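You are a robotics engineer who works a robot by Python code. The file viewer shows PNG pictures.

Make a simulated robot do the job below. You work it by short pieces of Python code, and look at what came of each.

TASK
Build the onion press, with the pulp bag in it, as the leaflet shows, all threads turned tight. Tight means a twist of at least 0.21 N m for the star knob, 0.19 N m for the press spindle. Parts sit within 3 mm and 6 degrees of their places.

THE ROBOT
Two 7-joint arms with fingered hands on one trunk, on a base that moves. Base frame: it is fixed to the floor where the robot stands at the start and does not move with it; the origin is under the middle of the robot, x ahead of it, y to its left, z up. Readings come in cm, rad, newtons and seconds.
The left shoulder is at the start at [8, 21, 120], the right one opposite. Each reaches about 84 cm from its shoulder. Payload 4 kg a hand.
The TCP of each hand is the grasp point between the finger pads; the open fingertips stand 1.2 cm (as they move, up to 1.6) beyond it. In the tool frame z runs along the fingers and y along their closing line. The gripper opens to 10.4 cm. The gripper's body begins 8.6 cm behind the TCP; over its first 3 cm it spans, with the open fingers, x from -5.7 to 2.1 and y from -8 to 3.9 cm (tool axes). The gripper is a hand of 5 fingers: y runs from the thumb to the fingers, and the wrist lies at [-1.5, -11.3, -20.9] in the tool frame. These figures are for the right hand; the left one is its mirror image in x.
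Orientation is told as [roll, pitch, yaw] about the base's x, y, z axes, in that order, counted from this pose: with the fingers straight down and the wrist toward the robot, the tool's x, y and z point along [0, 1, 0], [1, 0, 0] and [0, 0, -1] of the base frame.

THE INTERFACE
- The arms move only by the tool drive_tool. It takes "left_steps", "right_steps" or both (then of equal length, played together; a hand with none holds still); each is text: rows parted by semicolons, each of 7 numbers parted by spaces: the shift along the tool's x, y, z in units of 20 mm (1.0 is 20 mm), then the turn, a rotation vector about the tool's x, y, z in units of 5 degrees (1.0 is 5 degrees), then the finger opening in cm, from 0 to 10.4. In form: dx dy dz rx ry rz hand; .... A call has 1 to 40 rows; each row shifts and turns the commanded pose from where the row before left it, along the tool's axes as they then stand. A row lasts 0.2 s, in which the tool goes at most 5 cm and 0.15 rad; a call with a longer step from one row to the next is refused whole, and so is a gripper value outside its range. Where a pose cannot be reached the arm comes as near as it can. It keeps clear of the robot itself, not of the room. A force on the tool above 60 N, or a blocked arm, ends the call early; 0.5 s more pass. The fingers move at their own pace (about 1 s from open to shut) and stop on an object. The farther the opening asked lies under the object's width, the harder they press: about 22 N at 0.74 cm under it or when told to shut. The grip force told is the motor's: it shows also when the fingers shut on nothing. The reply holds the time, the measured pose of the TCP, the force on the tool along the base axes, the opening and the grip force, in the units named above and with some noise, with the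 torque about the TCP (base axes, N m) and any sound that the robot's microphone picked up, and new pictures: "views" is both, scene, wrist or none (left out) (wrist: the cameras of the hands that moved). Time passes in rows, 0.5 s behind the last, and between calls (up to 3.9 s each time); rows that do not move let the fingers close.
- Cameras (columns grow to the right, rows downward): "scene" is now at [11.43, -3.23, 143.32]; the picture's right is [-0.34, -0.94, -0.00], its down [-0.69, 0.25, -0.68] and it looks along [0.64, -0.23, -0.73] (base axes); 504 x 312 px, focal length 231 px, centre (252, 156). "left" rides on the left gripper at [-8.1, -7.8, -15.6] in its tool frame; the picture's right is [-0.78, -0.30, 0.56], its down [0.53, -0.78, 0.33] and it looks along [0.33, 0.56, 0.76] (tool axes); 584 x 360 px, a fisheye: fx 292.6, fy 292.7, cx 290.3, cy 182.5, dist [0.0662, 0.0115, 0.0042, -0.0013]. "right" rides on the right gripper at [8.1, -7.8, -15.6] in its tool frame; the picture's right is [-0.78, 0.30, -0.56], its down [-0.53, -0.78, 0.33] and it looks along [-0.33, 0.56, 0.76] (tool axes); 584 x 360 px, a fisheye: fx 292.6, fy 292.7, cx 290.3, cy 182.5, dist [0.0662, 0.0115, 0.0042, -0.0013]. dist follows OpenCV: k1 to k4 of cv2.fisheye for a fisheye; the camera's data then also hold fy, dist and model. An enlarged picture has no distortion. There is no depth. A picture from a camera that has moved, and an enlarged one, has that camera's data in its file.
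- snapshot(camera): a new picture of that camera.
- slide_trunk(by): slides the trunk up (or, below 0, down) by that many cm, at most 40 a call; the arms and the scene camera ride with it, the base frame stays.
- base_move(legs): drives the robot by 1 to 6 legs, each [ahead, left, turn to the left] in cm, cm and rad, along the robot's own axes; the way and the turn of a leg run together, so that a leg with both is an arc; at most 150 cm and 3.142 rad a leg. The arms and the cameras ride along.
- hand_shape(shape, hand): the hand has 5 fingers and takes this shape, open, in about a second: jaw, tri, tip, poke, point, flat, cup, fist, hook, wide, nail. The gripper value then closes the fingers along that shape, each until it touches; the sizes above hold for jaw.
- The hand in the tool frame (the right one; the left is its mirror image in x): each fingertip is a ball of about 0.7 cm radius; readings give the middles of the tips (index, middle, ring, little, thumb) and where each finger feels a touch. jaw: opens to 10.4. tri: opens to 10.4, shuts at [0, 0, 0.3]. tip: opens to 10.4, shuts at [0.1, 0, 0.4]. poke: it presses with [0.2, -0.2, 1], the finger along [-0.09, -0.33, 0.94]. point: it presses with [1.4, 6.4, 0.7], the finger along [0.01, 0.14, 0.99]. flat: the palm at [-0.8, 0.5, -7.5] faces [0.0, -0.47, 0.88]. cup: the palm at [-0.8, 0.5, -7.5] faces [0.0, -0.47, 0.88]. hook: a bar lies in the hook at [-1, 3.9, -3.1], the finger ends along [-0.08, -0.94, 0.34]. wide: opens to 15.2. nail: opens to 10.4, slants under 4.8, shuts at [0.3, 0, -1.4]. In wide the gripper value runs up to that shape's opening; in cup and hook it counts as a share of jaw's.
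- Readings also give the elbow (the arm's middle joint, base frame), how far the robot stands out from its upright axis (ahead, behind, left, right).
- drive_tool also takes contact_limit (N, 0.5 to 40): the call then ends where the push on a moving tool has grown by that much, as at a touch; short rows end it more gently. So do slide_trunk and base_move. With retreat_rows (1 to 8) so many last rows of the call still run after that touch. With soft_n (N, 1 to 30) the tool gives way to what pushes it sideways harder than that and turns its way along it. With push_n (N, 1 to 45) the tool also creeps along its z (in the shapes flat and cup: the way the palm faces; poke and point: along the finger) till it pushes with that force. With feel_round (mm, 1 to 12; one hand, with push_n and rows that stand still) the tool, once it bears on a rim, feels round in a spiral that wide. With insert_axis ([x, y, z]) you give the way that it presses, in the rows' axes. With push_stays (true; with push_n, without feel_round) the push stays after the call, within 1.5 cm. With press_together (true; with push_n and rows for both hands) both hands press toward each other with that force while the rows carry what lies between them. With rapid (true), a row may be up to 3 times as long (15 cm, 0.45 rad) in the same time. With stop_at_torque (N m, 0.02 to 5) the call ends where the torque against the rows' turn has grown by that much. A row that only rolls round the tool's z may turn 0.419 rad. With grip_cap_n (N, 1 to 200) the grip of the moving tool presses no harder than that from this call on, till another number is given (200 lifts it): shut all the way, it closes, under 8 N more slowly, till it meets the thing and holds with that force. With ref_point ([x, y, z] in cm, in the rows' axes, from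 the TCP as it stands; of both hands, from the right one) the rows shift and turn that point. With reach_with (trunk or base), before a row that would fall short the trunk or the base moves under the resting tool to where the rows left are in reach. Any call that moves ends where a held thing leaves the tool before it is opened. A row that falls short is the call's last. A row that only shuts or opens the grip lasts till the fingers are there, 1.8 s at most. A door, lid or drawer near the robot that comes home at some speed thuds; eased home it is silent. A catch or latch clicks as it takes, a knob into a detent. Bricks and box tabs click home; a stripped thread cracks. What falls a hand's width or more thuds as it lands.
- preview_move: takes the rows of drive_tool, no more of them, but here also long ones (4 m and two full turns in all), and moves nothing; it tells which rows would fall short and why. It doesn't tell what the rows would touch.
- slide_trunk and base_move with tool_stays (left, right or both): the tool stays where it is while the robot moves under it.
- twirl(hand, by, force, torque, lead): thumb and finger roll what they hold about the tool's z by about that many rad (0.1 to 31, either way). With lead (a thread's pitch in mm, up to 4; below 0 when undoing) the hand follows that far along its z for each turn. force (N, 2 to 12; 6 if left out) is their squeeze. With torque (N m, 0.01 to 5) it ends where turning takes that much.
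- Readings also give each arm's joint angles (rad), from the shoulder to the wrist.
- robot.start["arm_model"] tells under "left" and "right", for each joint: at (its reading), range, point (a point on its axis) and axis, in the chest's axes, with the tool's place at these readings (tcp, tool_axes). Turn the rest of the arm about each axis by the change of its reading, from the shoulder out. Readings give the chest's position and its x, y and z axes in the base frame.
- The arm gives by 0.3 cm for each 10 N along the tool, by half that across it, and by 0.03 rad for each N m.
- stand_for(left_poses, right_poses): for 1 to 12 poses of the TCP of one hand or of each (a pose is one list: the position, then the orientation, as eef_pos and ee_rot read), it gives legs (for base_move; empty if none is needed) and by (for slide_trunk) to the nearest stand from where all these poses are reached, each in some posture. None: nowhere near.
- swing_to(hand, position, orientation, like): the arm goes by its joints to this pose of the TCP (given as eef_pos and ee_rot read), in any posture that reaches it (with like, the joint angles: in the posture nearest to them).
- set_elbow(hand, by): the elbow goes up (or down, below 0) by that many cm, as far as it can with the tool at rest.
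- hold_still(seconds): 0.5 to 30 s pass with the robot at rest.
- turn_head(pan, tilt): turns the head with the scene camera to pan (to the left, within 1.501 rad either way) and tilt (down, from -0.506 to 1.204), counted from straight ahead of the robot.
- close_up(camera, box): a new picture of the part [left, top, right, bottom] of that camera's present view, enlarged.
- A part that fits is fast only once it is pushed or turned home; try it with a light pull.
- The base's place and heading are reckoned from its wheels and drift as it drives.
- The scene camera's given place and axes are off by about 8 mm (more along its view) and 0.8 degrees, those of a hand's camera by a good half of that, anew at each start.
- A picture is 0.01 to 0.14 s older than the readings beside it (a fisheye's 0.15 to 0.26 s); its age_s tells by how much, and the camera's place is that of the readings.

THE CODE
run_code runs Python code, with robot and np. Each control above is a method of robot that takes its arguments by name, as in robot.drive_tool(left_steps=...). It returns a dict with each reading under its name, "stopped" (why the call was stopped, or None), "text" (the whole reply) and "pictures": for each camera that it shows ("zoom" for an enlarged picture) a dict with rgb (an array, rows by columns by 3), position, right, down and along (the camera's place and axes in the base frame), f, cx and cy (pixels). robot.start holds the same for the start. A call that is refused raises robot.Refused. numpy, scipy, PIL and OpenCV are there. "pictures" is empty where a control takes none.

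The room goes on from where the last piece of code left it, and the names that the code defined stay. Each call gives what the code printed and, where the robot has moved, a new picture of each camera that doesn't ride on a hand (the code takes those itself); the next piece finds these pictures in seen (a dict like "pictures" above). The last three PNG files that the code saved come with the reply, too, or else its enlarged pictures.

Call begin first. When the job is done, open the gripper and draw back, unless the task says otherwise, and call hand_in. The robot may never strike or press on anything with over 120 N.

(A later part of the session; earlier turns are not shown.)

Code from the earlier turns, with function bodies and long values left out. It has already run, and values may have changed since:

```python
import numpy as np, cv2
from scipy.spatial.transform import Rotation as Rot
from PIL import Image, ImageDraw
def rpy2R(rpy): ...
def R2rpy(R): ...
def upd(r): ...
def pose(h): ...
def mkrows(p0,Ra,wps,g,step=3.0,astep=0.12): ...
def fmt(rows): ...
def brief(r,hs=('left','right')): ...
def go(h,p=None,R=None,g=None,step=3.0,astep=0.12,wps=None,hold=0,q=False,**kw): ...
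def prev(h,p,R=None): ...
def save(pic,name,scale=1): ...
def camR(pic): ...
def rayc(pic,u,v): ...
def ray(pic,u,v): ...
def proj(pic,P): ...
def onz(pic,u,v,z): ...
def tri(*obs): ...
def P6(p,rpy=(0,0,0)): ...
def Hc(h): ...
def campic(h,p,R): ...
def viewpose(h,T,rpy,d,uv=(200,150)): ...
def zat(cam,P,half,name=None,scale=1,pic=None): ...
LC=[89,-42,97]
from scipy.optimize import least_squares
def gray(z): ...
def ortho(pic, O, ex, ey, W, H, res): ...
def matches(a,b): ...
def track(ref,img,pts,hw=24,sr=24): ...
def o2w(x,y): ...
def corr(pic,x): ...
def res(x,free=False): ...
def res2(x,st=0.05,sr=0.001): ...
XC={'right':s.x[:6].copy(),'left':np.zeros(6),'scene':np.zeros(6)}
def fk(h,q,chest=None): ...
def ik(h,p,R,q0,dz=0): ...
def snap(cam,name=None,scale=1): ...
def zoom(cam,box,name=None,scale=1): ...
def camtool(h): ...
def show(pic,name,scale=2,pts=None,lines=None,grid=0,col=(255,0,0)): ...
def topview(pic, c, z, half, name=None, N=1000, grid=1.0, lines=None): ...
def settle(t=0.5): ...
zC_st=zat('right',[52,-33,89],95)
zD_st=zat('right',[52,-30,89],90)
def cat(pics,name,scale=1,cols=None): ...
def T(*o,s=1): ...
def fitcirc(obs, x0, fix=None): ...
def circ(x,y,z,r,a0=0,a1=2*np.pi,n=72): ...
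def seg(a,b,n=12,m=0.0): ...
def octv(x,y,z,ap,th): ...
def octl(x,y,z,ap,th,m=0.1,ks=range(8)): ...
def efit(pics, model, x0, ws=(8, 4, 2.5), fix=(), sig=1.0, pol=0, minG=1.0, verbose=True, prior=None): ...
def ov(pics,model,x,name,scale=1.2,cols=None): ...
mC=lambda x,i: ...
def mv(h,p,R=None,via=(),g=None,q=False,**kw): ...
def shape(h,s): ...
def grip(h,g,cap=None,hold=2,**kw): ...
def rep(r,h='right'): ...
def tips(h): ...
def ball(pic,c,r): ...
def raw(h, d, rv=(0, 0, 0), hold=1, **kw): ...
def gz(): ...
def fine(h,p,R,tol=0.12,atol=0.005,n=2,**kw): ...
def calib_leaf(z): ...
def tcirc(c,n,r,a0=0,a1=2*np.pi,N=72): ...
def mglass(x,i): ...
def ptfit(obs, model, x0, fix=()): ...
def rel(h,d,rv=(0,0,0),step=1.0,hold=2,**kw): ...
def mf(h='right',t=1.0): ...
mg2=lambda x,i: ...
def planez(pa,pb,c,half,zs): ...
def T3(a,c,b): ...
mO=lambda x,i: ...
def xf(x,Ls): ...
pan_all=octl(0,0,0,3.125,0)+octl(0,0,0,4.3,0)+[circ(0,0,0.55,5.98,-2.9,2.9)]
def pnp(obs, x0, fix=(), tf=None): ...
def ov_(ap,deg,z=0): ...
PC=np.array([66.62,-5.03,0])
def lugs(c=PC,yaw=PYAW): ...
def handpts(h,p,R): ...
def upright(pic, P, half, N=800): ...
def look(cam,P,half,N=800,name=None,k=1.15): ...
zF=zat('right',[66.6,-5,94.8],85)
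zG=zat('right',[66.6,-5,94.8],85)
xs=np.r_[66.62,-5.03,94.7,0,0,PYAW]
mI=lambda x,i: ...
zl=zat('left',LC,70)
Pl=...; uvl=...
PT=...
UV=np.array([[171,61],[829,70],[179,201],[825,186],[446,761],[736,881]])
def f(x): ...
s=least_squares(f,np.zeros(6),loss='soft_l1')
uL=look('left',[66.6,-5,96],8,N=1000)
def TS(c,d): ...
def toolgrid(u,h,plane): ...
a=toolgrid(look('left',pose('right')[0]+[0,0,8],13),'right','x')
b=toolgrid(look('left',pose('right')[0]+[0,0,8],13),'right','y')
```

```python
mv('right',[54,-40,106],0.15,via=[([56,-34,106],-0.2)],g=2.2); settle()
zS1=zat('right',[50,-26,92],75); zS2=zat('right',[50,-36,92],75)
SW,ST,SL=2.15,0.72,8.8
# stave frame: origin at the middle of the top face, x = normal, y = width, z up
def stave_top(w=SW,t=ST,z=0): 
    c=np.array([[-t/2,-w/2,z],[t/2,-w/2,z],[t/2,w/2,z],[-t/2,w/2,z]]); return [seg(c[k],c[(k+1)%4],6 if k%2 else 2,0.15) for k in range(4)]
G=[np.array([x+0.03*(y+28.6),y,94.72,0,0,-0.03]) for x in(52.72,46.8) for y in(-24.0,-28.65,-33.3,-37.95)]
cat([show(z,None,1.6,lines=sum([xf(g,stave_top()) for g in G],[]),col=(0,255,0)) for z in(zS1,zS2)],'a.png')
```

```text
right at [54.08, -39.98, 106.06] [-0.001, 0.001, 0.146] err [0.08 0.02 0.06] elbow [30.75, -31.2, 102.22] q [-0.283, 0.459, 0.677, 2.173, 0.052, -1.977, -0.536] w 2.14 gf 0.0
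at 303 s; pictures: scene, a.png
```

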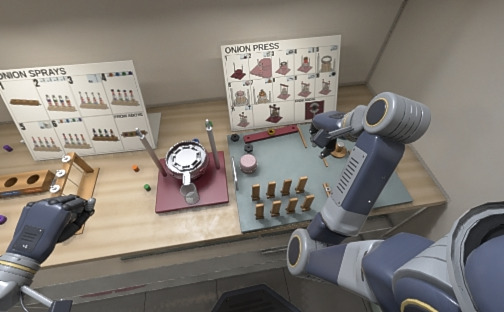

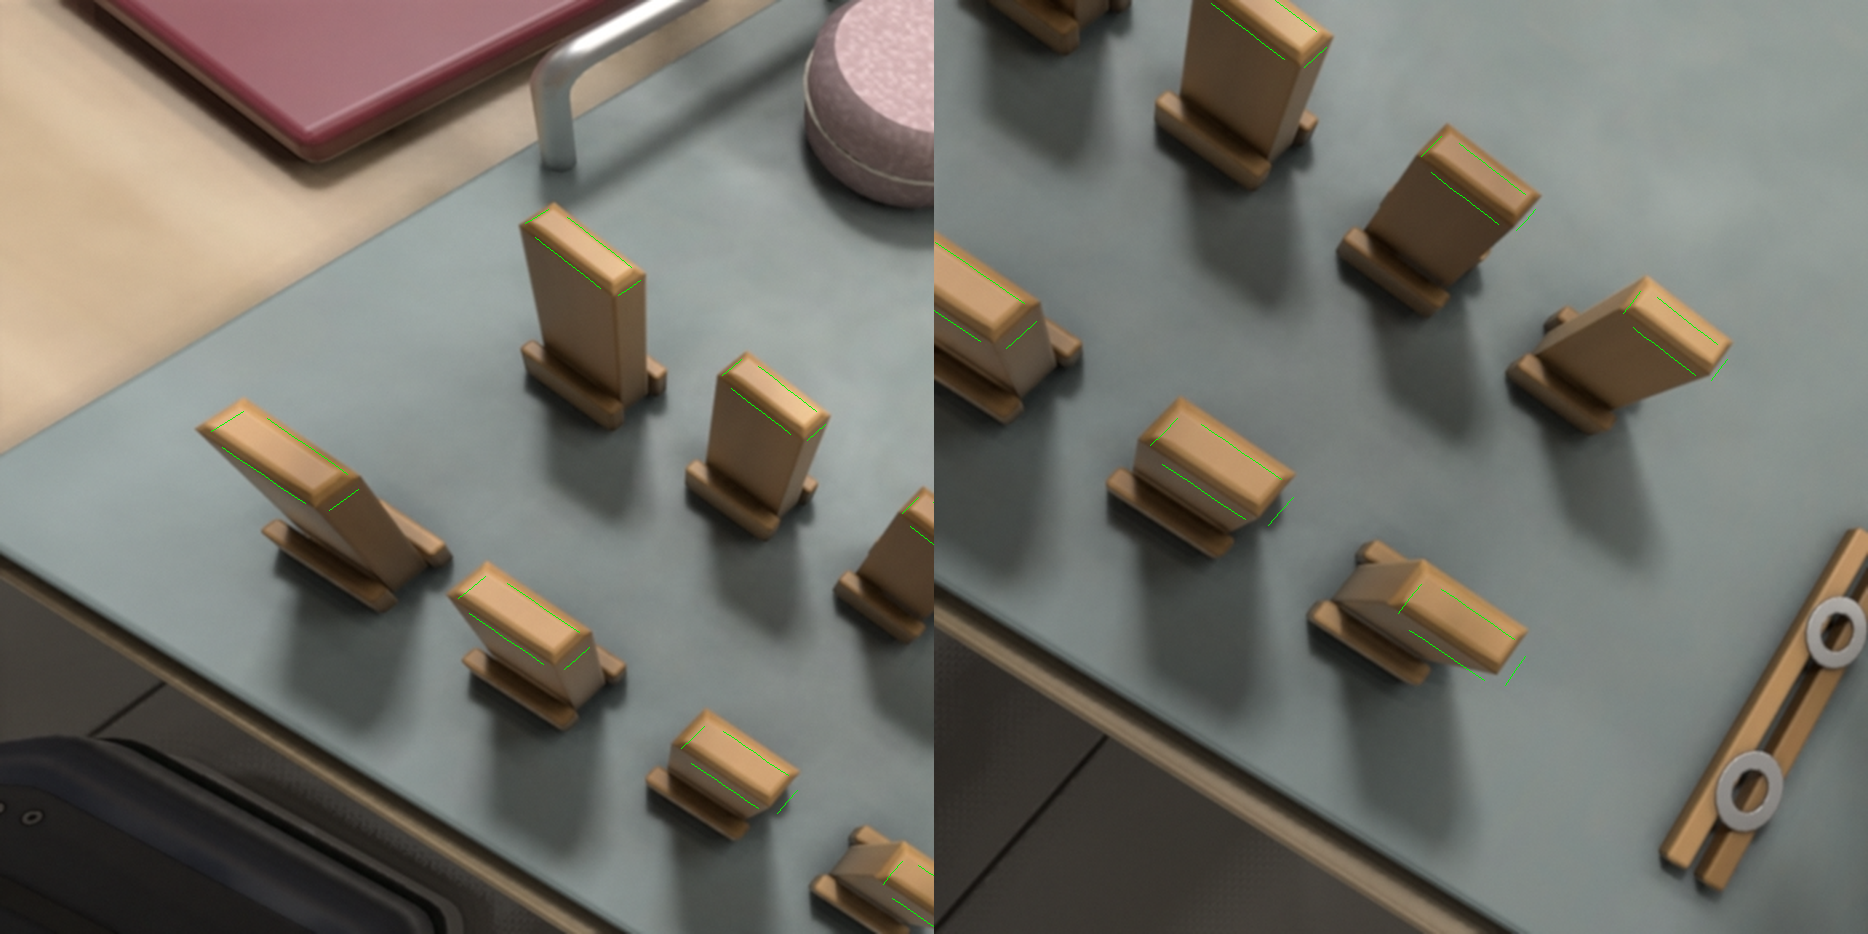

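```python
cs={'B1':(zS1,[(520,226),(555,201),(646,273),(613,297)]),'B2':(zS1,[(718,377),(746,351),(830,415),(805,441)]),'F1':(zS1,[(196,428),(243,399),(359,475),(315,506)]),'F2':(zS1,[(447,594),(488,561),(593,631),(555,665)]),
'B3':(zS2,[(1418-934.4,155),(1446-934.4,123),(1541-934.4,195),(1516-934.4,227)]),'B4':(zS2,[(1622-934.4,309),(1647-934.4,276),(1731-934.4,343),(1709-934.4,376)]),'F3':(zS2,[(1138-934.4,437),(1180-934.4,397),(1296-934.4,474),(1258-934.4,516)]),'F4':(zS2,[(1390-934.4,601),(1423-934.4,559),(1527-934.4,631),(1497-934.4,675)])}
STV={}
for k,(z,uv) in cs.items():
    P=np.array([onz(z,u/1.6,v/1.6,94.7) for u,v in uv]); w=(P[0]+P[1]-P[2]-P[3])/2; t=(P[1]+P[2]-P[0]-P[3])/2
    STV[k]=P.mean(0); print(k,P.mean(0),'w %.2f t %.2f yaw %.3f'%(np.linalg.norm(w),np.linalg.norm(t),np.arctan2(-w[0],w[1])))
```

```text
B1 [ 52.919 -23.943  94.7  ] w 2.15 t 0.81 yaw -0.032
B2 [ 52.803 -28.592  94.7  ] w 2.15 t 0.78 yaw -0.012
F1 [ 46.994 -23.808  94.7  ] w 2.12 t 0.74 yaw -0.013
F2 [ 46.907 -28.465  94.7  ] w 2.16 t 0.78 yaw -0.018
B3 [ 52.724 -33.214  94.7  ] w 2.16 t 0.75 yaw -0.011
B4 [ 52.612 -37.853  94.7  ] w 2.12 t 0.76 yaw -0.034
F3 [ 46.806 -33.085  94.7  ] w 2.16 t 0.75 yaw -0.018
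F4 [ 46.711 -37.723  94.7  ] w 2.16 t 0.75 yaw -0.036
at 303 s; pictures: none, as the robot has not moved
```

```python
def Rt_(yaw,tilt):  # tilt: top of the hand leans toward tool +x
    return rpy2R([0,0,yaw])@Rot.from_rotvec([0,-tilt,0]).as_matrix()
print(Rt_(0,0.16)@np.array([0,0,-1]))
GZ=94.0   # height of the fingertip middles on a standing stave
HOLD={}
def pick_stave(nm,tilt):
    R=Rt_(-0.021,tilt); gp=np.r_[STV[nm][:2],GZ]; tcp=gp-R@np.array([0,0,0.35])
    mv('right',tcp+[0,0,3.0],R,via=[(np.r_[tcp[:2],max(101,pose('right')[0][2]-4)],R)],g=2.3,q=True)
    mv('right',tcp,R,step=0.8,contact_limit=4)
    r=grip('right',1.2,cap=4,hold=0); r=grip('right',0,cap=8,hold=2)
    p,Rm=pose('right'); HOLD['top']=Rm.T@(np.r_[STV[nm][:2],94.87]-p); HOLD['R']=Rm.T@Rot.from_rotvec([0,0,-0.021]).as_matrix()
    return r
pick_stave('B1',0.16)
z1=zat('right',np.r_[STV['B1'][:2],91],75,'a.png',1.5); print(HOLD)
```

```text
[0.    0.159 0.987]
right at [53.0, -23.93, 94.36] [-0.163, 0.004, -0.022] err [ 0.08  -0.043  0.014] elbow [19.61, -35.26, 99.71] q [-0.845, 0.079, 0.286, 1.972, -0.471, -1.546, 0.41] w 2.21 gf 0.1
right_eef_pos: [52.99, -23.92, 94.36] | right_ee_rot: [-0.161, 0.004, -0.022] | right_contact_force: [-0.3, 0.7, 0.6] | right_mean force: [0.28, 0.29, -0.07] | right_torque: [0.0, 0.0, 0.02] | right_width: 1.33 | right_grip_force: 4.4 | right_fingertips: [[0.08, 1.03, 0.28], [-0.86, -0.33, -4.84], [-2.46, -0.7, -5.73], [-3.69, -0.73, -6.32], [0.02, -1.15, 0.23]] | right_touch: [[0.07, 0.3, 0.29], -, -, -, [0.15, -0.55, 0.18]]
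right_eef_pos: [52.99, -23.92, 94.36] | right_ee_rot: [-0.161, 0.002, -0.022] | right_contact_force: [0.5, -0.5, 0.3] | right_mean force: [0.21, -0.25, 0.39] | right_torque: [0.02, 0.01, -0.01] | right_width: 1.23 | right_grip_force: 7.5 | right_fingertips: [[0.1, 0.79, 0.31], [-0.81, -0.3, -5.74], [-2.45, -0.59, -6.44], [-3.64, -0.64, -7.04], [0.07, -0.98, 0.17]] | right_touch: [[0.1, 0.28, 0.33], -, -, -, [0.06, -0.57, 0.18]]
{'top': array([-0.106, -0.072, -0.499]), 'R': array([[ 0.001,  0.987, -0.16 ],
       [ 1.   , -0.001, -0.002],
       [-0.002, -0.16 , -0.987]])}
at 311 s; pictures: scene, a.png
```

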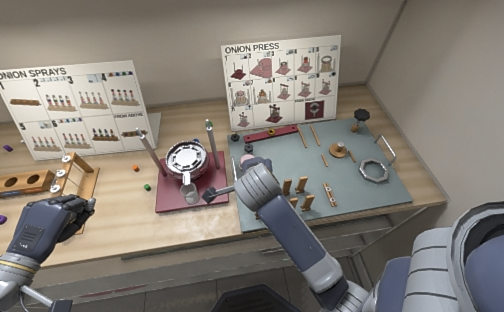

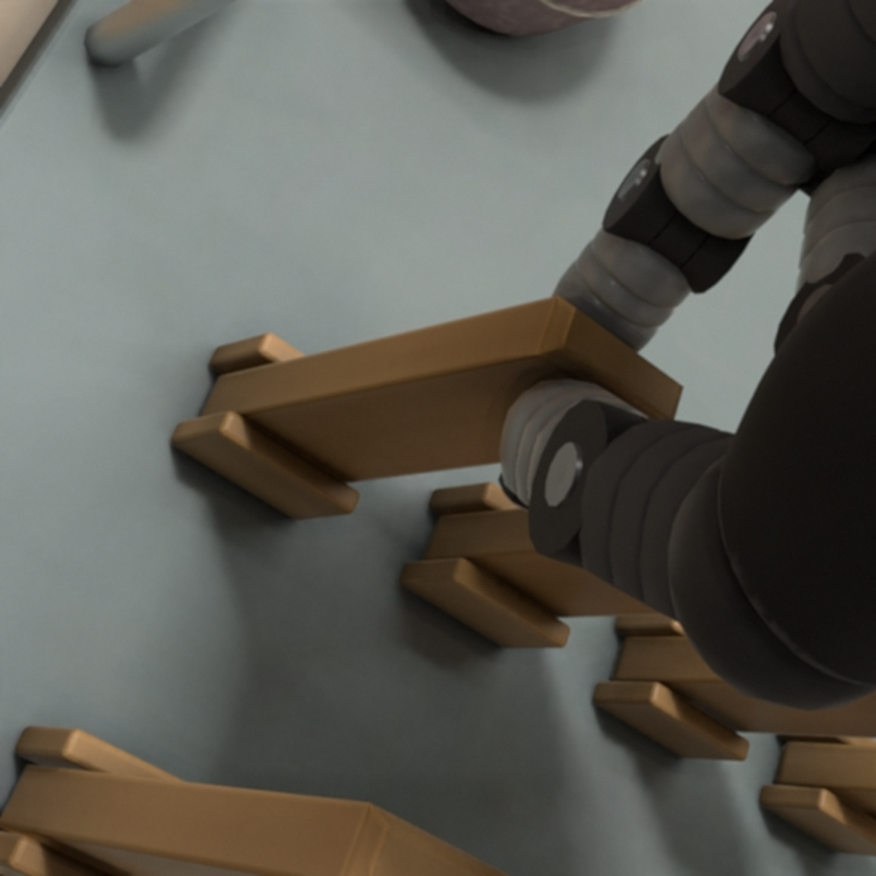

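```python
def stave_pose():
    p,R=pose('right'); M=R@HOLD['R']; top=p+R@HOLD['top']
    yaw=np.arctan2(M[1,0],M[0,0]); rv=Rot.from_matrix(M@Rot.from_rotvec([0,0,-yaw]).as_matrix()).as_rotvec()
    return np.r_[top,rv[:2],yaw]
SW,ST,SL=2.15,0.76,8.9
def stave_wire(z0=-0.17,z1=-SL+0.17):
    c=np.array([[-ST/2,-SW/2],[ST/2,-SW/2],[ST/2,SW/2],[-ST/2,SW/2]])
    return [np.array([[*q,z0],[*q,z1]]) for q in c]+[np.c_[c[[0,1,2,3,0]],np.full(5,z)] for z in(z0,z1)]
r=rel('right',[0,0,2],step=0.4,contact_limit=4); rep(r)
r=rel('right',[0,0,9],step=1.5); settle()
x=stave_pose(); z1=zat('right',x[:3]-[0,0,4.5],60); u=look('left',x[:3]-[0,0,4.5],6,N=876)
cat([show(z1,None,1.5,lines=xf(x,stave_wire()),col=(0,255,0)),show(u,None,1,lines=xf(x,stave_wire()),col=(0,255,0))],'a.png'); print(x)
```

```text
right_eef_pos: [52.99, -23.84, 96.14] | right_ee_rot: [-0.161, 0.002, -0.022] | right_contact_force: [0.8, -0.1, 0.0] | right_mean force: [0.03, -0.05, 0.04] | right_torque: [0.04, 0.01, -0.02] | right_width: 1.23 | right_grip_force: 8.3 | right_fingertips: [[0.1, 0.79, 0.31], [-0.85, -0.2, -5.93], [-2.52, -0.49, -6.49], [-3.77, -0.48, -7.02], [0.07, -0.98, 0.17]] | right_touch: [[0.09, 0.28, 0.3], -, -, -, [0.22, -0.41, 0.2]]
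[ 52.91  -23.852 105.87   -0.002   0.002  -0.021]
at 315 s; pictures: scene, a.png
```

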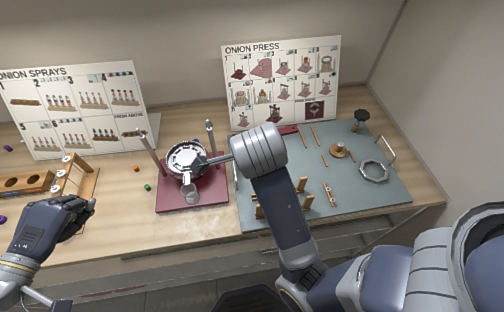

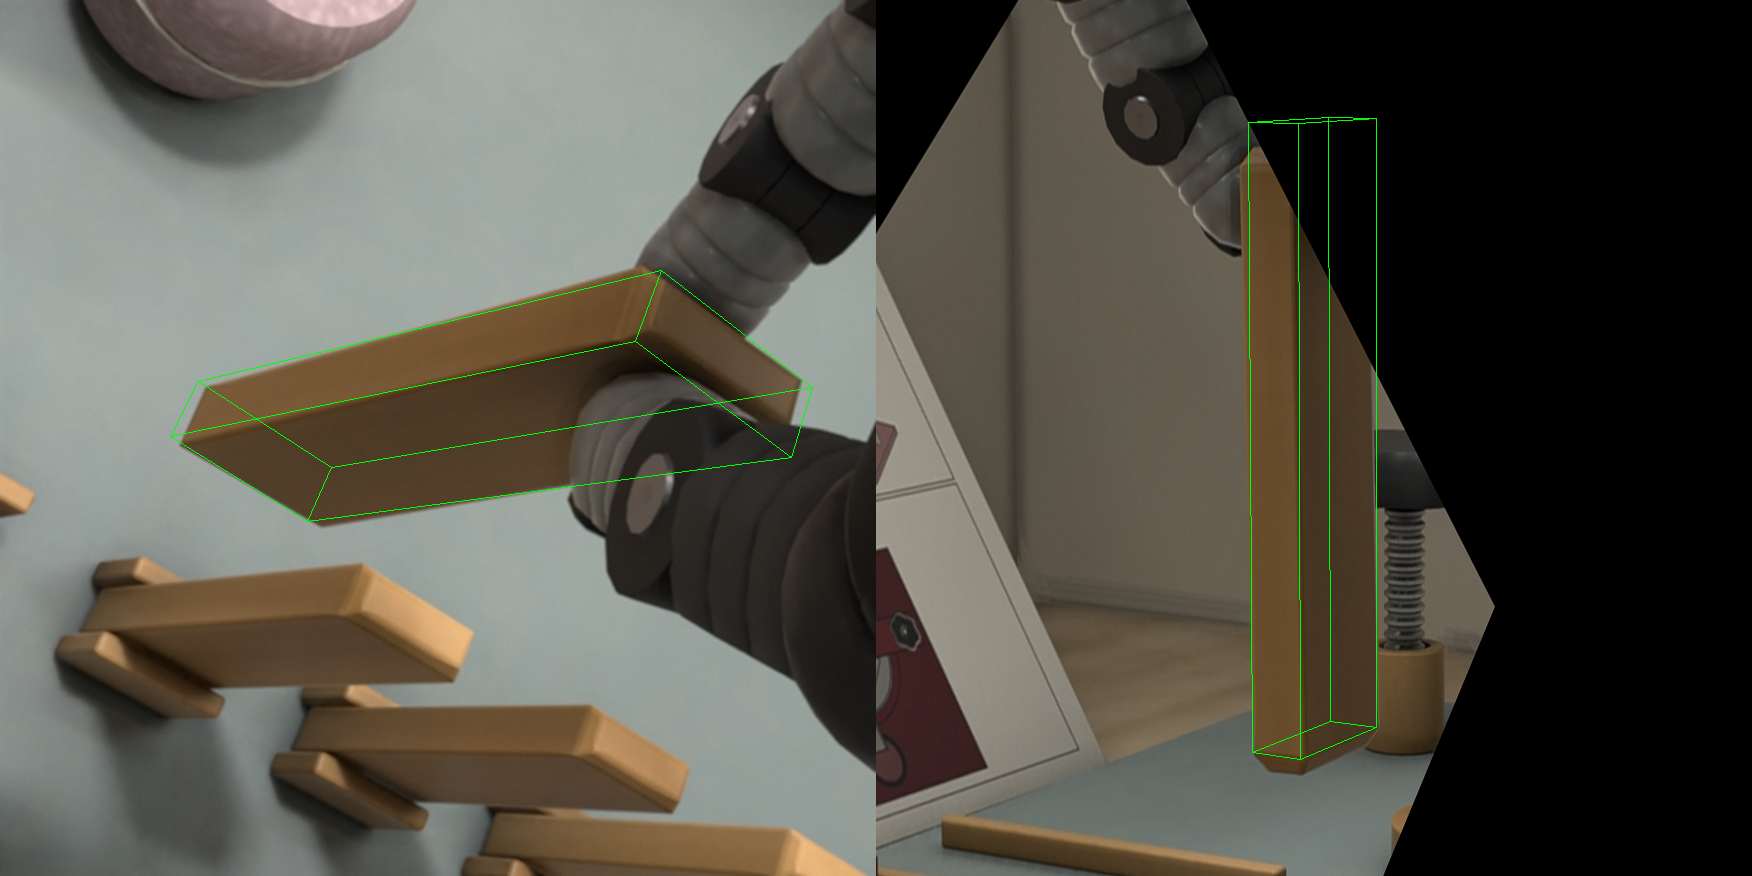

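```python
SL=8.5; CH=0.28; STOP=94.72
HOLD['top']=HOLD['top']+HOLD['R']@np.array([0,0,-0.15])
def stave_wire(z0=-CH,z1=-SL+CH):
    c=np.array([[-ST/2,-SW/2],[ST/2,-SW/2],[ST/2,SW/2],[-ST/2,SW/2]])
    return [np.array([[*q,z0],[*q,z1]]) for q in c]+[np.c_[c[[0,1,2,3,0]],np.full(5,z)] for z in(z0,z1)]
XP=np.r_[66.68,-5.0,94.7,0,0,-0.036]
def slot(deg):
    a=np.radians(deg)+XP[5]; return XP[:3]+3.62*np.array([np.cos(a),np.sin(a),0])
def slot_wire(deg,z=0):
    a=np.radians(deg)+XP[5]; er=np.array([np.cos(a),np.sin(a),0]); et=np.array([-er[1],er[0],0])
    return [np.array([slot(deg)+[0,0,z]+er*i*0.47+et*j*1.165 for i,j in((-1,-1),(-1,1),(1,1),(1,-1),(-1,-1))])]
def hand_for(foot,psi):
    M=Rot.from_rotvec([0,0,psi]).as_matrix(); R=M@HOLD['R'].T
    return np.array(foot)+[0,0,SL]-R@HOLD['top'],R
deg=315; psi=np.radians(-45)+XP[5]
p,R=hand_for(slot(deg)+[0,0,0.8],psi); print(p,R2rpy(R))
prev('right',p+[0,0,9],R); prev('right',p,R)
```

```text
[ 69.212  -7.686 103.64 ] [-0.161  0.002 -0.822]
every row is in reach
right fingertips at the last pose, as now bent (base frame): [[69.8, -8.2, 112.3], [69.2, -7.5, 118.6], [67.8, -8.3, 119.4], [67.0, -9.1, 120.1], [68.6, -6.9, 112.4]]
every row is in reach
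right fingertips at the last pose, as now bent (base frame): [[69.9, -8.2, 103.3], [69.3, -7.5, 109.6], [67.9, -8.3, 110.4], [67.1, -9.1, 111.1], [68.7, -6.9, 103.4]]
at 315 s; pictures: scene
```

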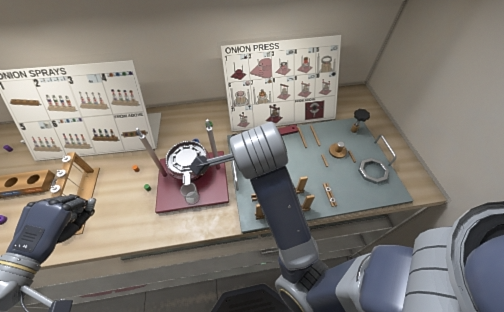

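```python
def carry(deg,psi,h0=0.8):
    p,R=hand_for(slot(deg)+[0,0,h0],psi)
    p0,Ra=pose('right'); Rm=Rot.from_rotvec(0.5*Rot.from_matrix(R@Ra.T).as_rotvec()).as_matrix()@Ra
    mv('right',np.r_[p[:2],112.5],R,via=[([55,-17,112.5],Rm),([60,-6,112.5],R)],step=2.5,astep=0.1,q=True)
    mv('right',p+[0,0,1.5],R,step=1.2,contact_limit=4,q=True)
    mv('right',p,R,step=0.7,contact_limit=3); settle()
def views(deg,name='a.png'):
    x=stave_pose(); s=slot(deg)
    z=zat('right',s+[0,0,1.0],55); u=look('left',s+[0,0,1.8],4.5,N=876)
    L=xf(x,stave_wire())+slot_wire(deg)+xf(XP,pan_all)
    cat([show(z,None,1.5,lines=L,col=(0,255,0)),show(u,None,1,lines=L,col=(0,255,0))],name); return x,z,u
carry(deg,psi)
x,z1,u1=views(deg); cat([show(z1,None,1.5),u1],'b.png')
```

```text
right at [69.29, -7.61, 103.62] [-0.16, 0.003, -0.822] err [ 0.078  0.076 -0.02 ] elbow [36.75, -12.49, 120.82] q [-0.885, 1.307, 0.77, 0.476, -1.403, -1.651, 1.271] w 1.23 gf 7.5
at 326 s; pictures: scene, a.png, b.png
```

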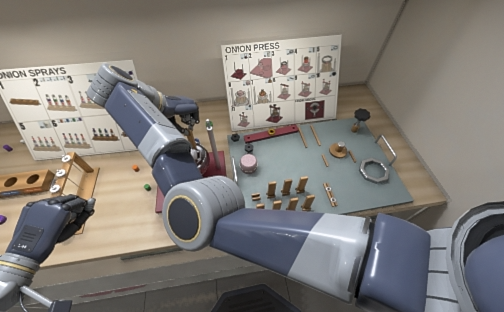

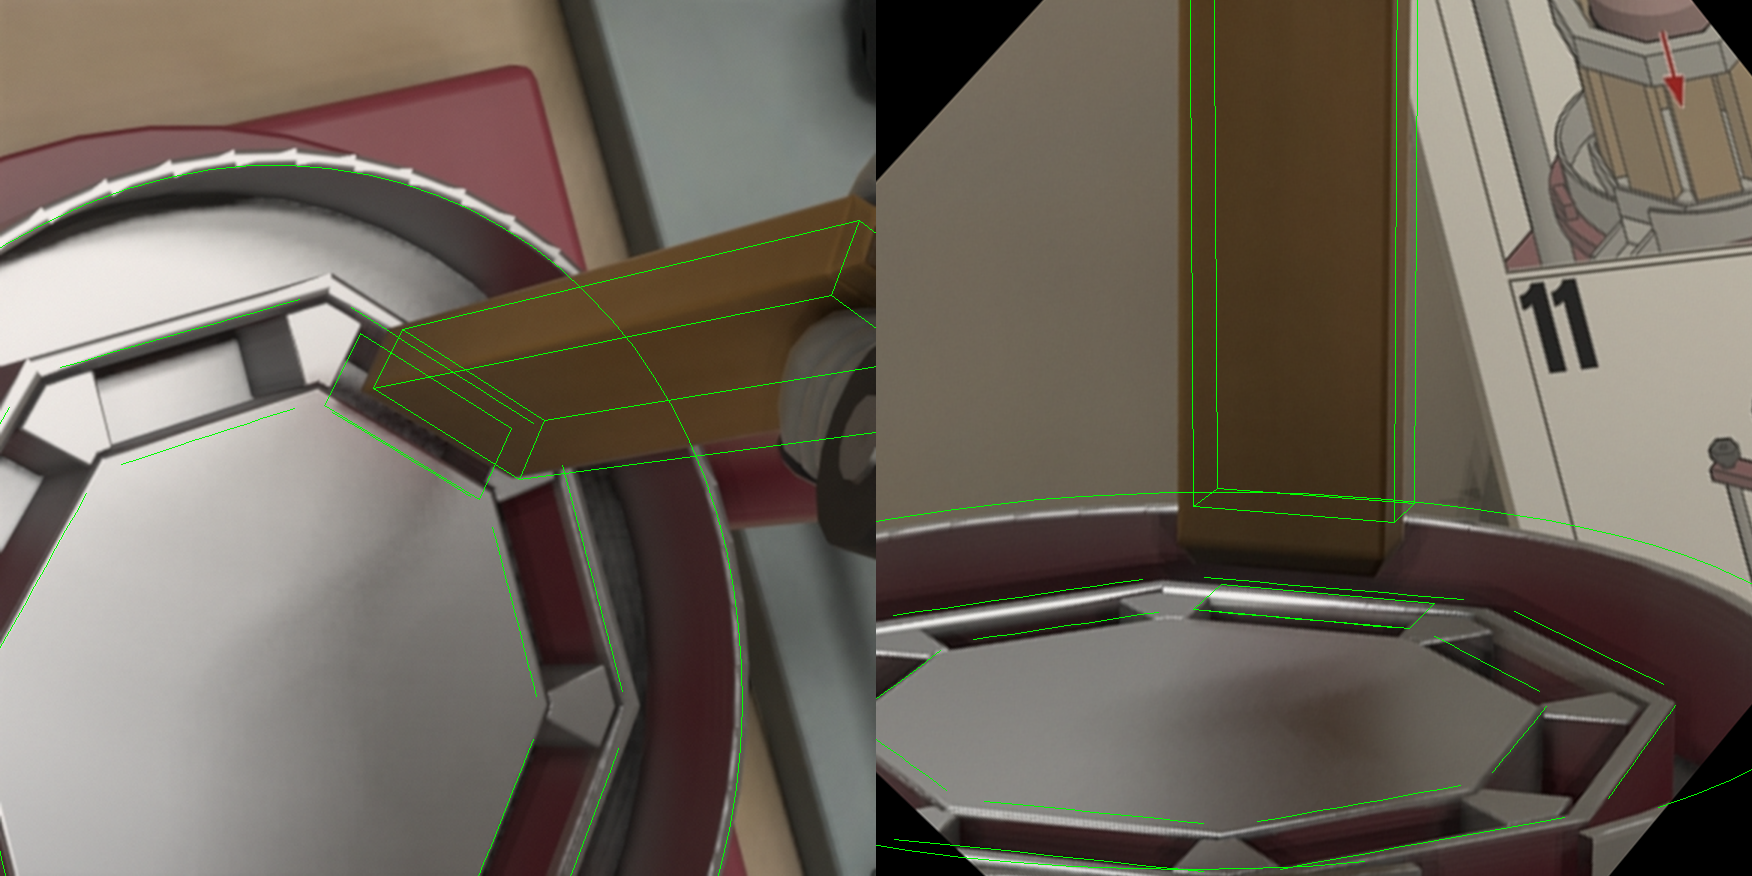

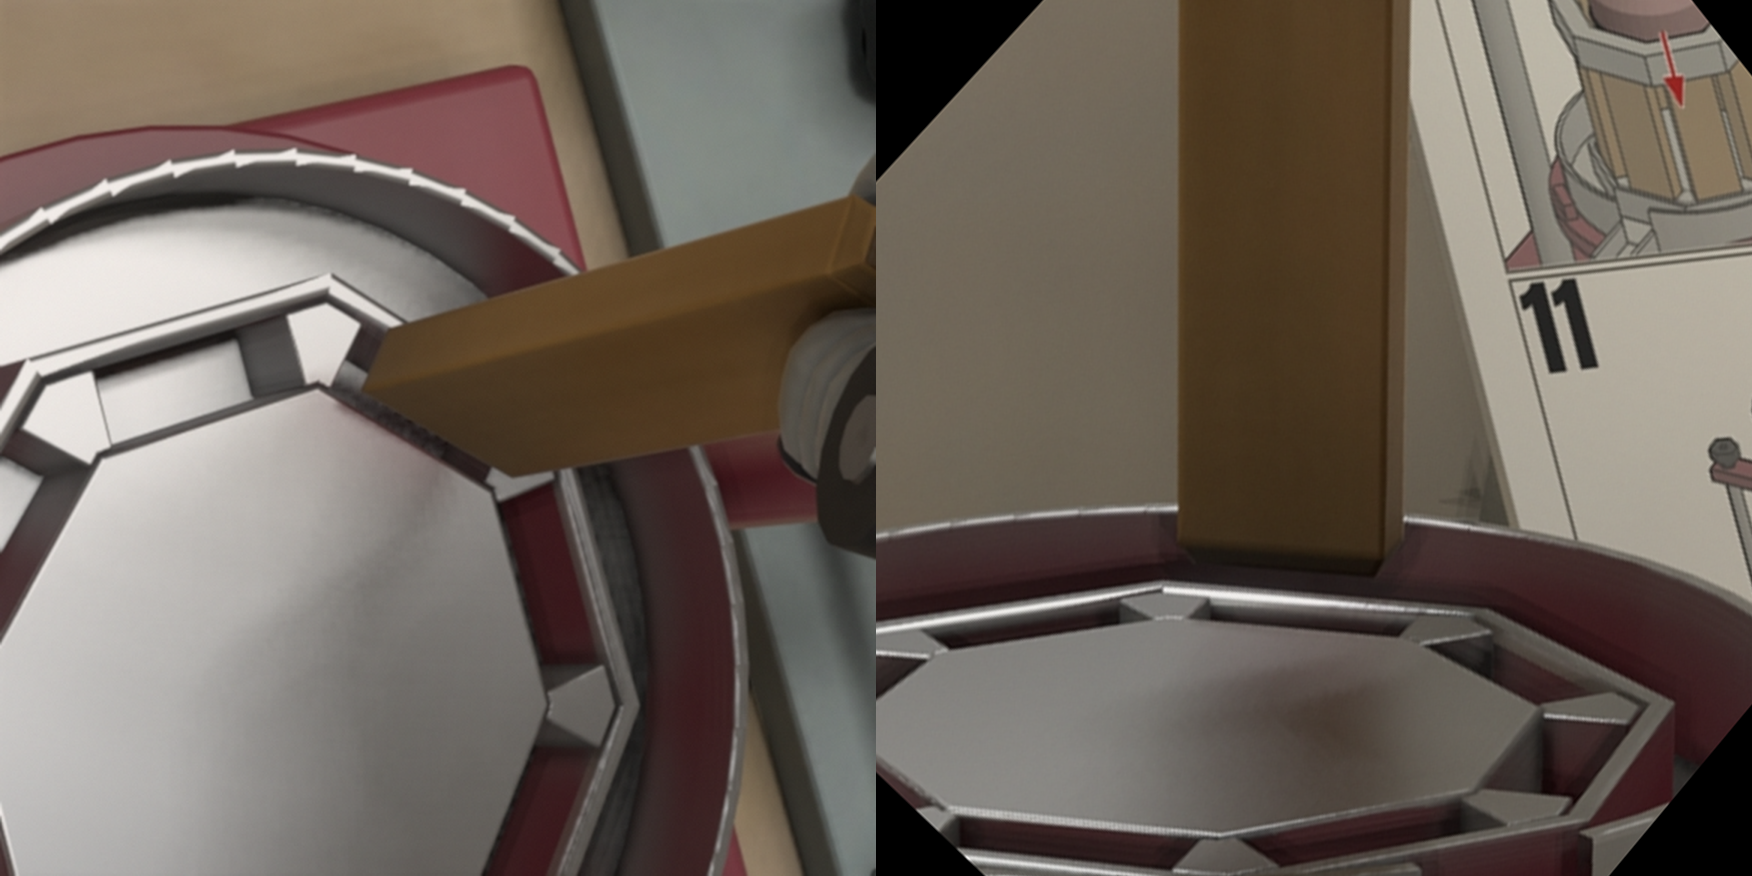

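```python
def shifted(pic,d): 
    q=dict(pic); q['cx']=pic['cx']+d[0]; q['cy']=pic['cy']+d[1]; return q
def seen_by(pic,Ls,boxes):
    # drop line pieces hidden by upright staves
    m=np.zeros(pic['rgb'].shape[:2],np.uint8)
    for B in boxes: cv2.fillConvexPoly(m,cv2.convexHull(np.round(proj(pic,B)).astype(np.int32)),1)
    m=cv2.dilate(m,np.ones((21,21))); out=[]
    for k,L in enumerate(Ls):
        uv=np.round(proj(pic,L)).astype(int); ins=(uv[:,0]>=0)&(uv[:,1]>=0)&(uv[:,0]<m.shape[1])&(uv[:,1]<m.shape[0])
        ok=ins.copy(); ok[ins]=m[uv[ins,1],uv[ins,0]]==0
        out+=[(k,j) for j in range(len(L)-1) if ok[j] and ok[j+1]]
    return out
PLACED=[]
def placed_boxes():
    return [np.vstack(xf(np.r_[slot(d)+[0,0,7.3],0,0,np.radians(d)+XP[5]],stave_wire(0,-7.3))) for d in PLACED]
def align_pan(pic,extra=(),ws=(14,8,4,2)):
    Ls=xf(XP,octl(0,0,0,3.125,0)+[circ(0,0,0.55,5.98,-2.9,2.9)])
    keep=seen_by(pic,Ls,placed_boxes()+list(extra)); Ls=[Ls[k][j:j+2] for k,j in keep]
    M=camR(pic)
    x=efit([pic],lambda x,i:[L+M[:,0]*x[0]+M[:,1]*x[1] for L in Ls],[0,0],ws=ws)
    q=dict(pic); q['position']=pic['position']-M[:,0]*x[0]-M[:,1]*x[1]; return q,M[:,0]*x[0]+M[:,1]*x[1]
def woody(pic):
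    a=cv2.GaussianBlur(pic['rgb'].astype(np.float32),(0,0),0.8); w=(a[...,1]-a[...,2])/(a.sum(-1)+15)*700
    q=dict(pic); q['rgb']=np.stack([w,w,a.mean(-1)*0.35],-1); return q
def stave_edges(pic,x,zmax=5.5):
    # x: pose of the foot; returns silhouette edges in the foot frame
    M=Rot.from_rotvec([x[3],x[4],0]).as_matrix()@Rot.from_rotvec([0,0,x[5]]).as_matrix(); o=M.T@(pic['position']-x[:3])
    c=np.array([[-ST/2,-SW/2],[ST/2,-SW/2],[ST/2,SW/2],[-ST/2,SW/2]]); nn=np.array([[0,-1],[1,0],[0,1],[-1,0]])
    fr=[(o[:2]-c[k])@nn[k]>0 for k in range(4)]; out=[]; steep=(o[2]/np.linalg.norm(o[:2]))>0.9
    for k in range(4):
        if fr[k]!=fr[k-1]: out.append(seg([*c[k],CH+0.1],[*c[k],zmax],24))
        if fr[k]:
            a,b=c[k],c[(k+1)%4]
            if steep: out.append(seg([*a,CH],[*b,CH],6 if k%2==0 else 14,0.12))
            elif k%2: out.append(seg([*(a-nn[k]*0.15),0],[*(b-nn[k]*0.15),0],14,0.2))
    return out
def foot_pose(x):
    M=Rot.from_rotvec([x[3],x[4],0]).as_matrix(); return np.r_[x[:3]-M@[0,0,SL],x[3:]]
def measure(deg,z,u,x,name='a.png',useleft=True):
    held=[np.vstack(xf(x,stave_wire()))]
    za,dz=align_pan(z,held); f0=foot_pose(x); f0[:3]-=dz
    pics=[za]
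    if useleft: ua,du=align_pan(u,held); pics.append(ua)
    else: ua=u
    E=[]
    for i,p in enumerate(pics):
        e=stave_edges(p,f0,5.2 if i==0 else 6.5); keep=seen_by(p,xf(f0,e),[B for B in placed_boxes() if np.linalg.norm(B.mean(0)[:2]-p['position'][:2])<np.linalg.norm(f0[:2]-p['position'][:2])]); E.append([e[k][j:j+2] for k,j in keep])
    f=efit([woody(p) for p in pics],lambda x,i:xf(x,E[i]),f0,ws=(24,14,7,3),minG=2,prior=lambda x:(x-f0)/np.array([.3,.3,.15,.03,.03,.03]))
    L=xf(f,stave_wire(CH,SL-CH))+slot_wire(deg)+xf(XP,pan_all[:8]+pan_all[-1:])
    cat([show(za,None,1.4,lines=L,col=(0,255,0)),show(ua,None,818/876,lines=L,col=(0,255,0))],name)
    d=slot(deg)-f[:3]; dy=(np.radians(deg)+XP[5]-f[5]+np.pi/2)%np.pi-np.pi/2
    print('to slot',d,'tilt',f[3:5],'dyaw %.3f'%dy,'change vs prediction',f-f0); return f,d,dy
f,d,dy=measure(deg,z1,u1,x)
```

```text
fit [ 0.063 -0.145] n 69 med px 0.44 inl 0.99
fit [-0.129  0.091] n 66 med px 0.31 inl 0.88
fit [69.129 -7.479 95.274  0.03   0.02  -0.83 ] n 128 med px 0.58 inl 0.69
to slot [ 0.017 -0.171 -0.574] tilt [0.03 0.02] dyaw 0.009 change vs prediction [ 0.034  0.028 -0.148  0.03   0.02  -0.006]
at 326 s; pictures: a.png
```

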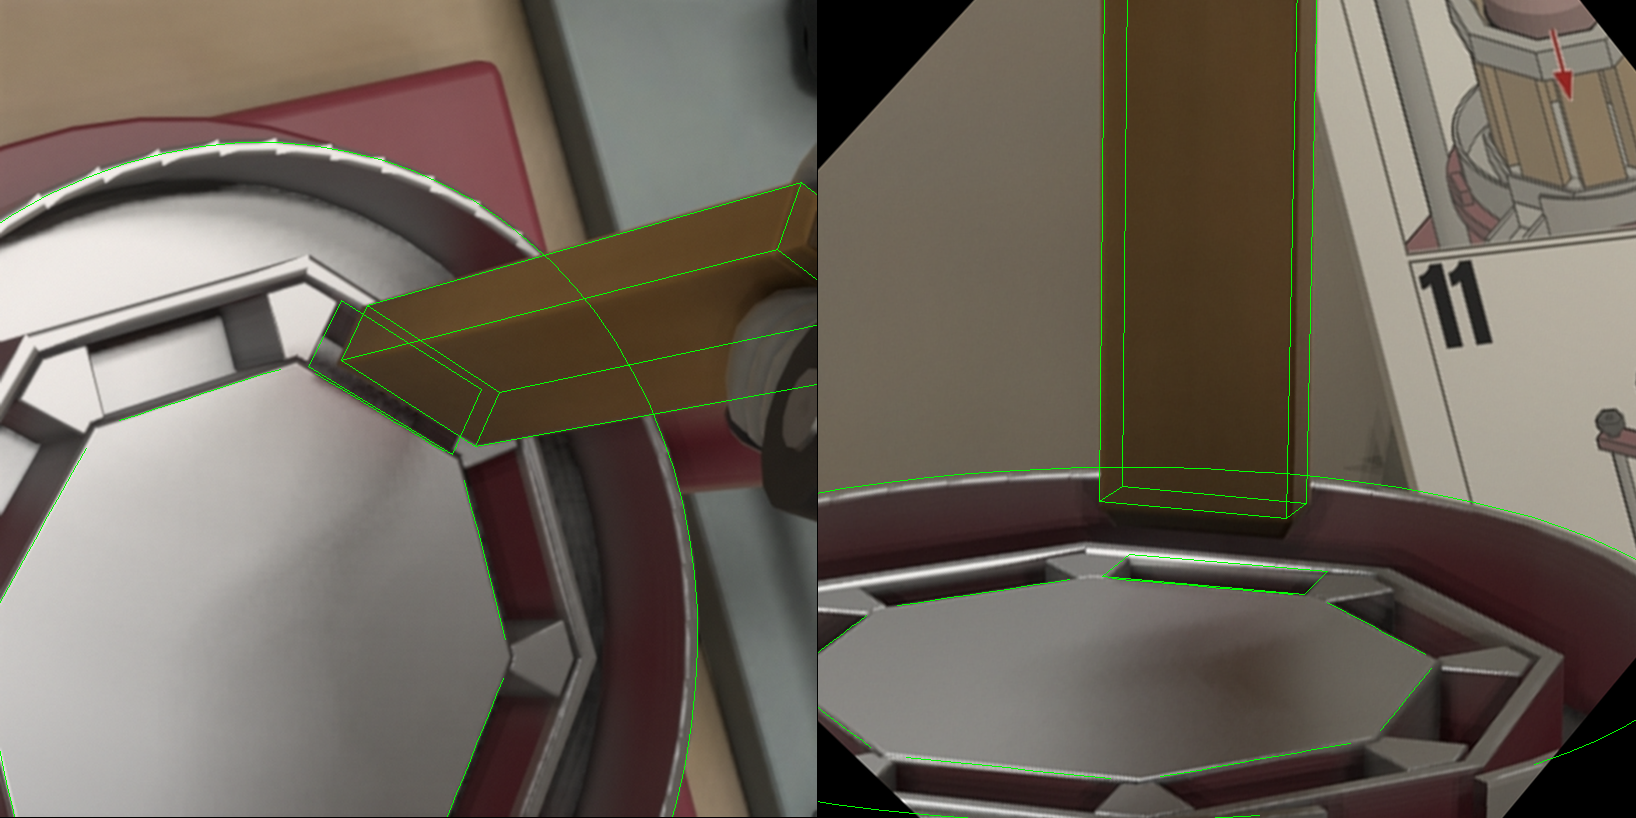

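```python
def correct(f,d,dy,dz=0,kt=1.0):
    p,R=pose('right'); x=foot_pose(stave_pose()); rv=np.array([-f[3]*kt,-f[4]*kt,dy]); M=Rot.from_rotvec(rv).as_matrix()
    lever=p-x[:3]; sh=M@lever-lever+np.array([d[0],d[1],dz])
    # remember the stave's place in the hand
    Mf=Rot.from_rotvec([f[3],f[4],0]).as_matrix()@Rot.from_rotvec([0,0,f[5]]).as_matrix()
    HOLD['R']=R.T@Mf; HOLD['top']=R.T@(x[:3]+[0,0,f[2]-x[2]]+Mf@[0,0,SL]-p)
    return raw('right',sh,rv,hold=2)
def press_down(maxd,lim=2.0,step=0.15):
    z0=pose('right')[0][2]; r=rel('right',[0,0,-maxd],step=step,hold=0,contact_limit=lim)
    fm=mf(t=0.5); print('went %.2f'%(z0-pose('right')[0][2]),'stopped' if r['stopped'] else 'free','F',fm); return r,z0-pose('right')[0][2],fm
correct(f,d,dy,-0.2)
x,z1,u1=views(deg); f,d,dy=measure(deg,z1,u1,x)
```

```text
fit [-0.147  0.066] n 64 med px 0.26 inl 0.97
fit [-0.118  0.094] n 62 med px 0.25 inl 0.94
fit [69.138 -7.679 95.169 -0.001 -0.004 -0.817] n 130 med px 0.54 inl 0.75
to slot [ 0.008  0.029 -0.469] tilt [-0.001 -0.004] dyaw -0.004 change vs prediction [-0.167  0.184 -0.109 -0.     0.002 -0.   ]
at 327 s; pictures: scene, a.png
```

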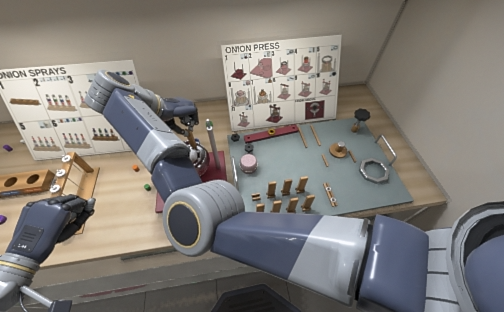

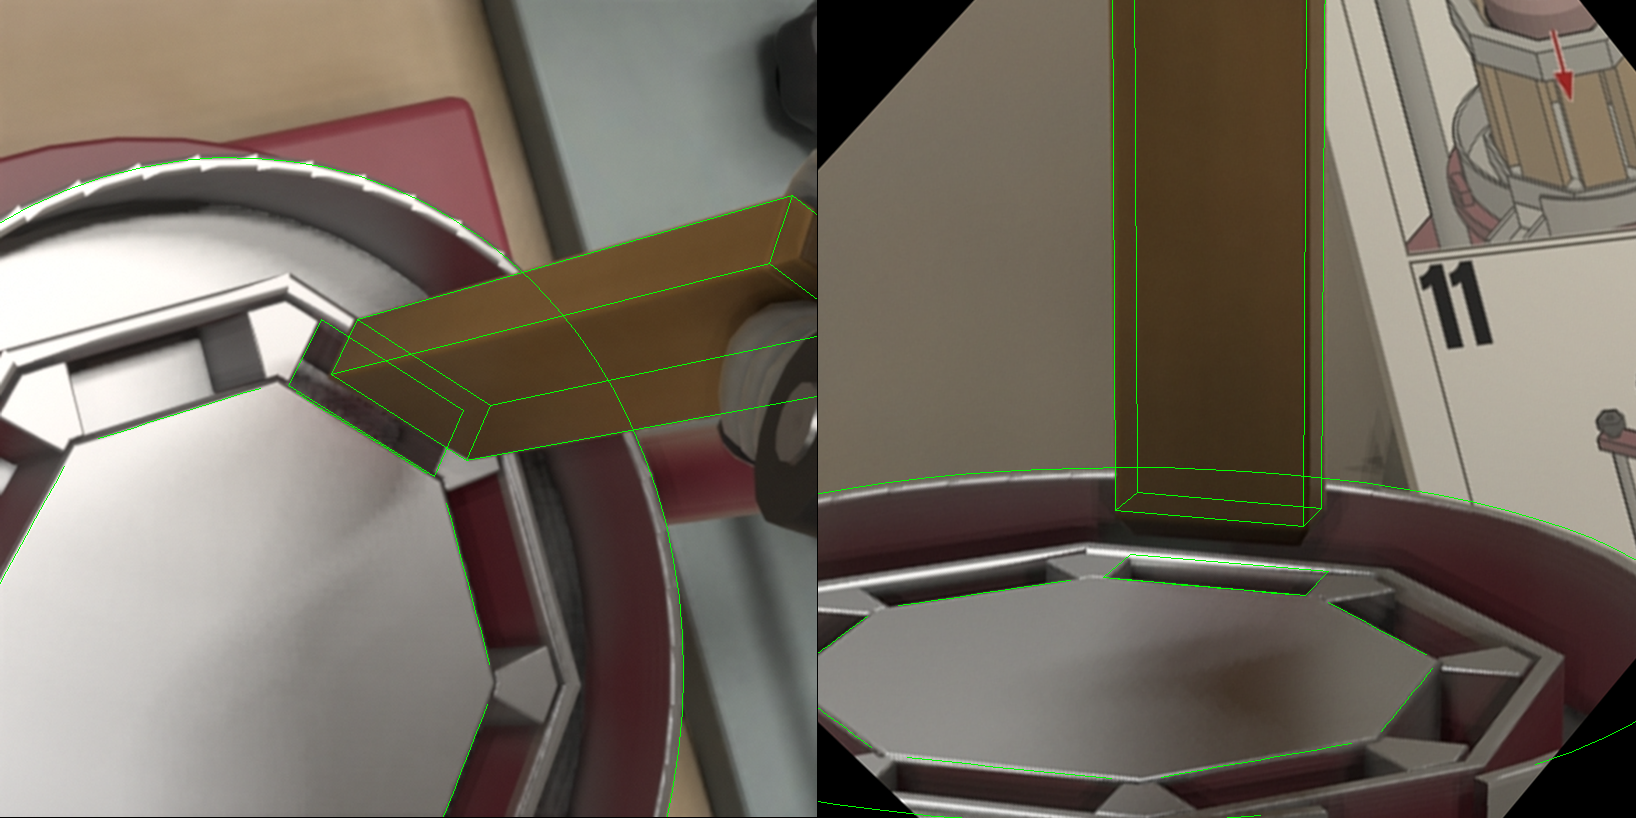

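```python
r,dz,fm=press_down(2.2,2.5)
rep(r)
u=look('left',[66.6,-5,99],9,N=876); z=zat('right',slot(deg)+[0,0,2.5],70); cat([show(z,None,1.5),u],'a.png')
```

```text
went 1.91 stopped F [0.   0.25 1.88]
right_eef_pos: [69.12, -7.52, 101.61] | right_ee_rot: [-0.163, -0.038, -0.815] | right_contact_force: [-0.2, 0.3, 1.4] | right_torque: [0.01, 0.0, -0.01] | right_width: 1.26 | right_grip_force: 8.4 | right_fingertips: [[0.1, 0.79, 0.31], [-0.85, -0.2, -5.93], [-2.52, -0.49, -6.49], [-3.77, -0.48, -7.02], [-0.02, -1.0, 0.09]] | right_touch: [[0.06, 0.4, 0.21], -, -, -, [0.06, -0.39, 0.17]] | stopped in row 15 (right hand): the force on the tool changed by as much as was asked; the commanded pose now lies on the row's line, as far along as the tool got
at 331 s; pictures: scene, a.png
```

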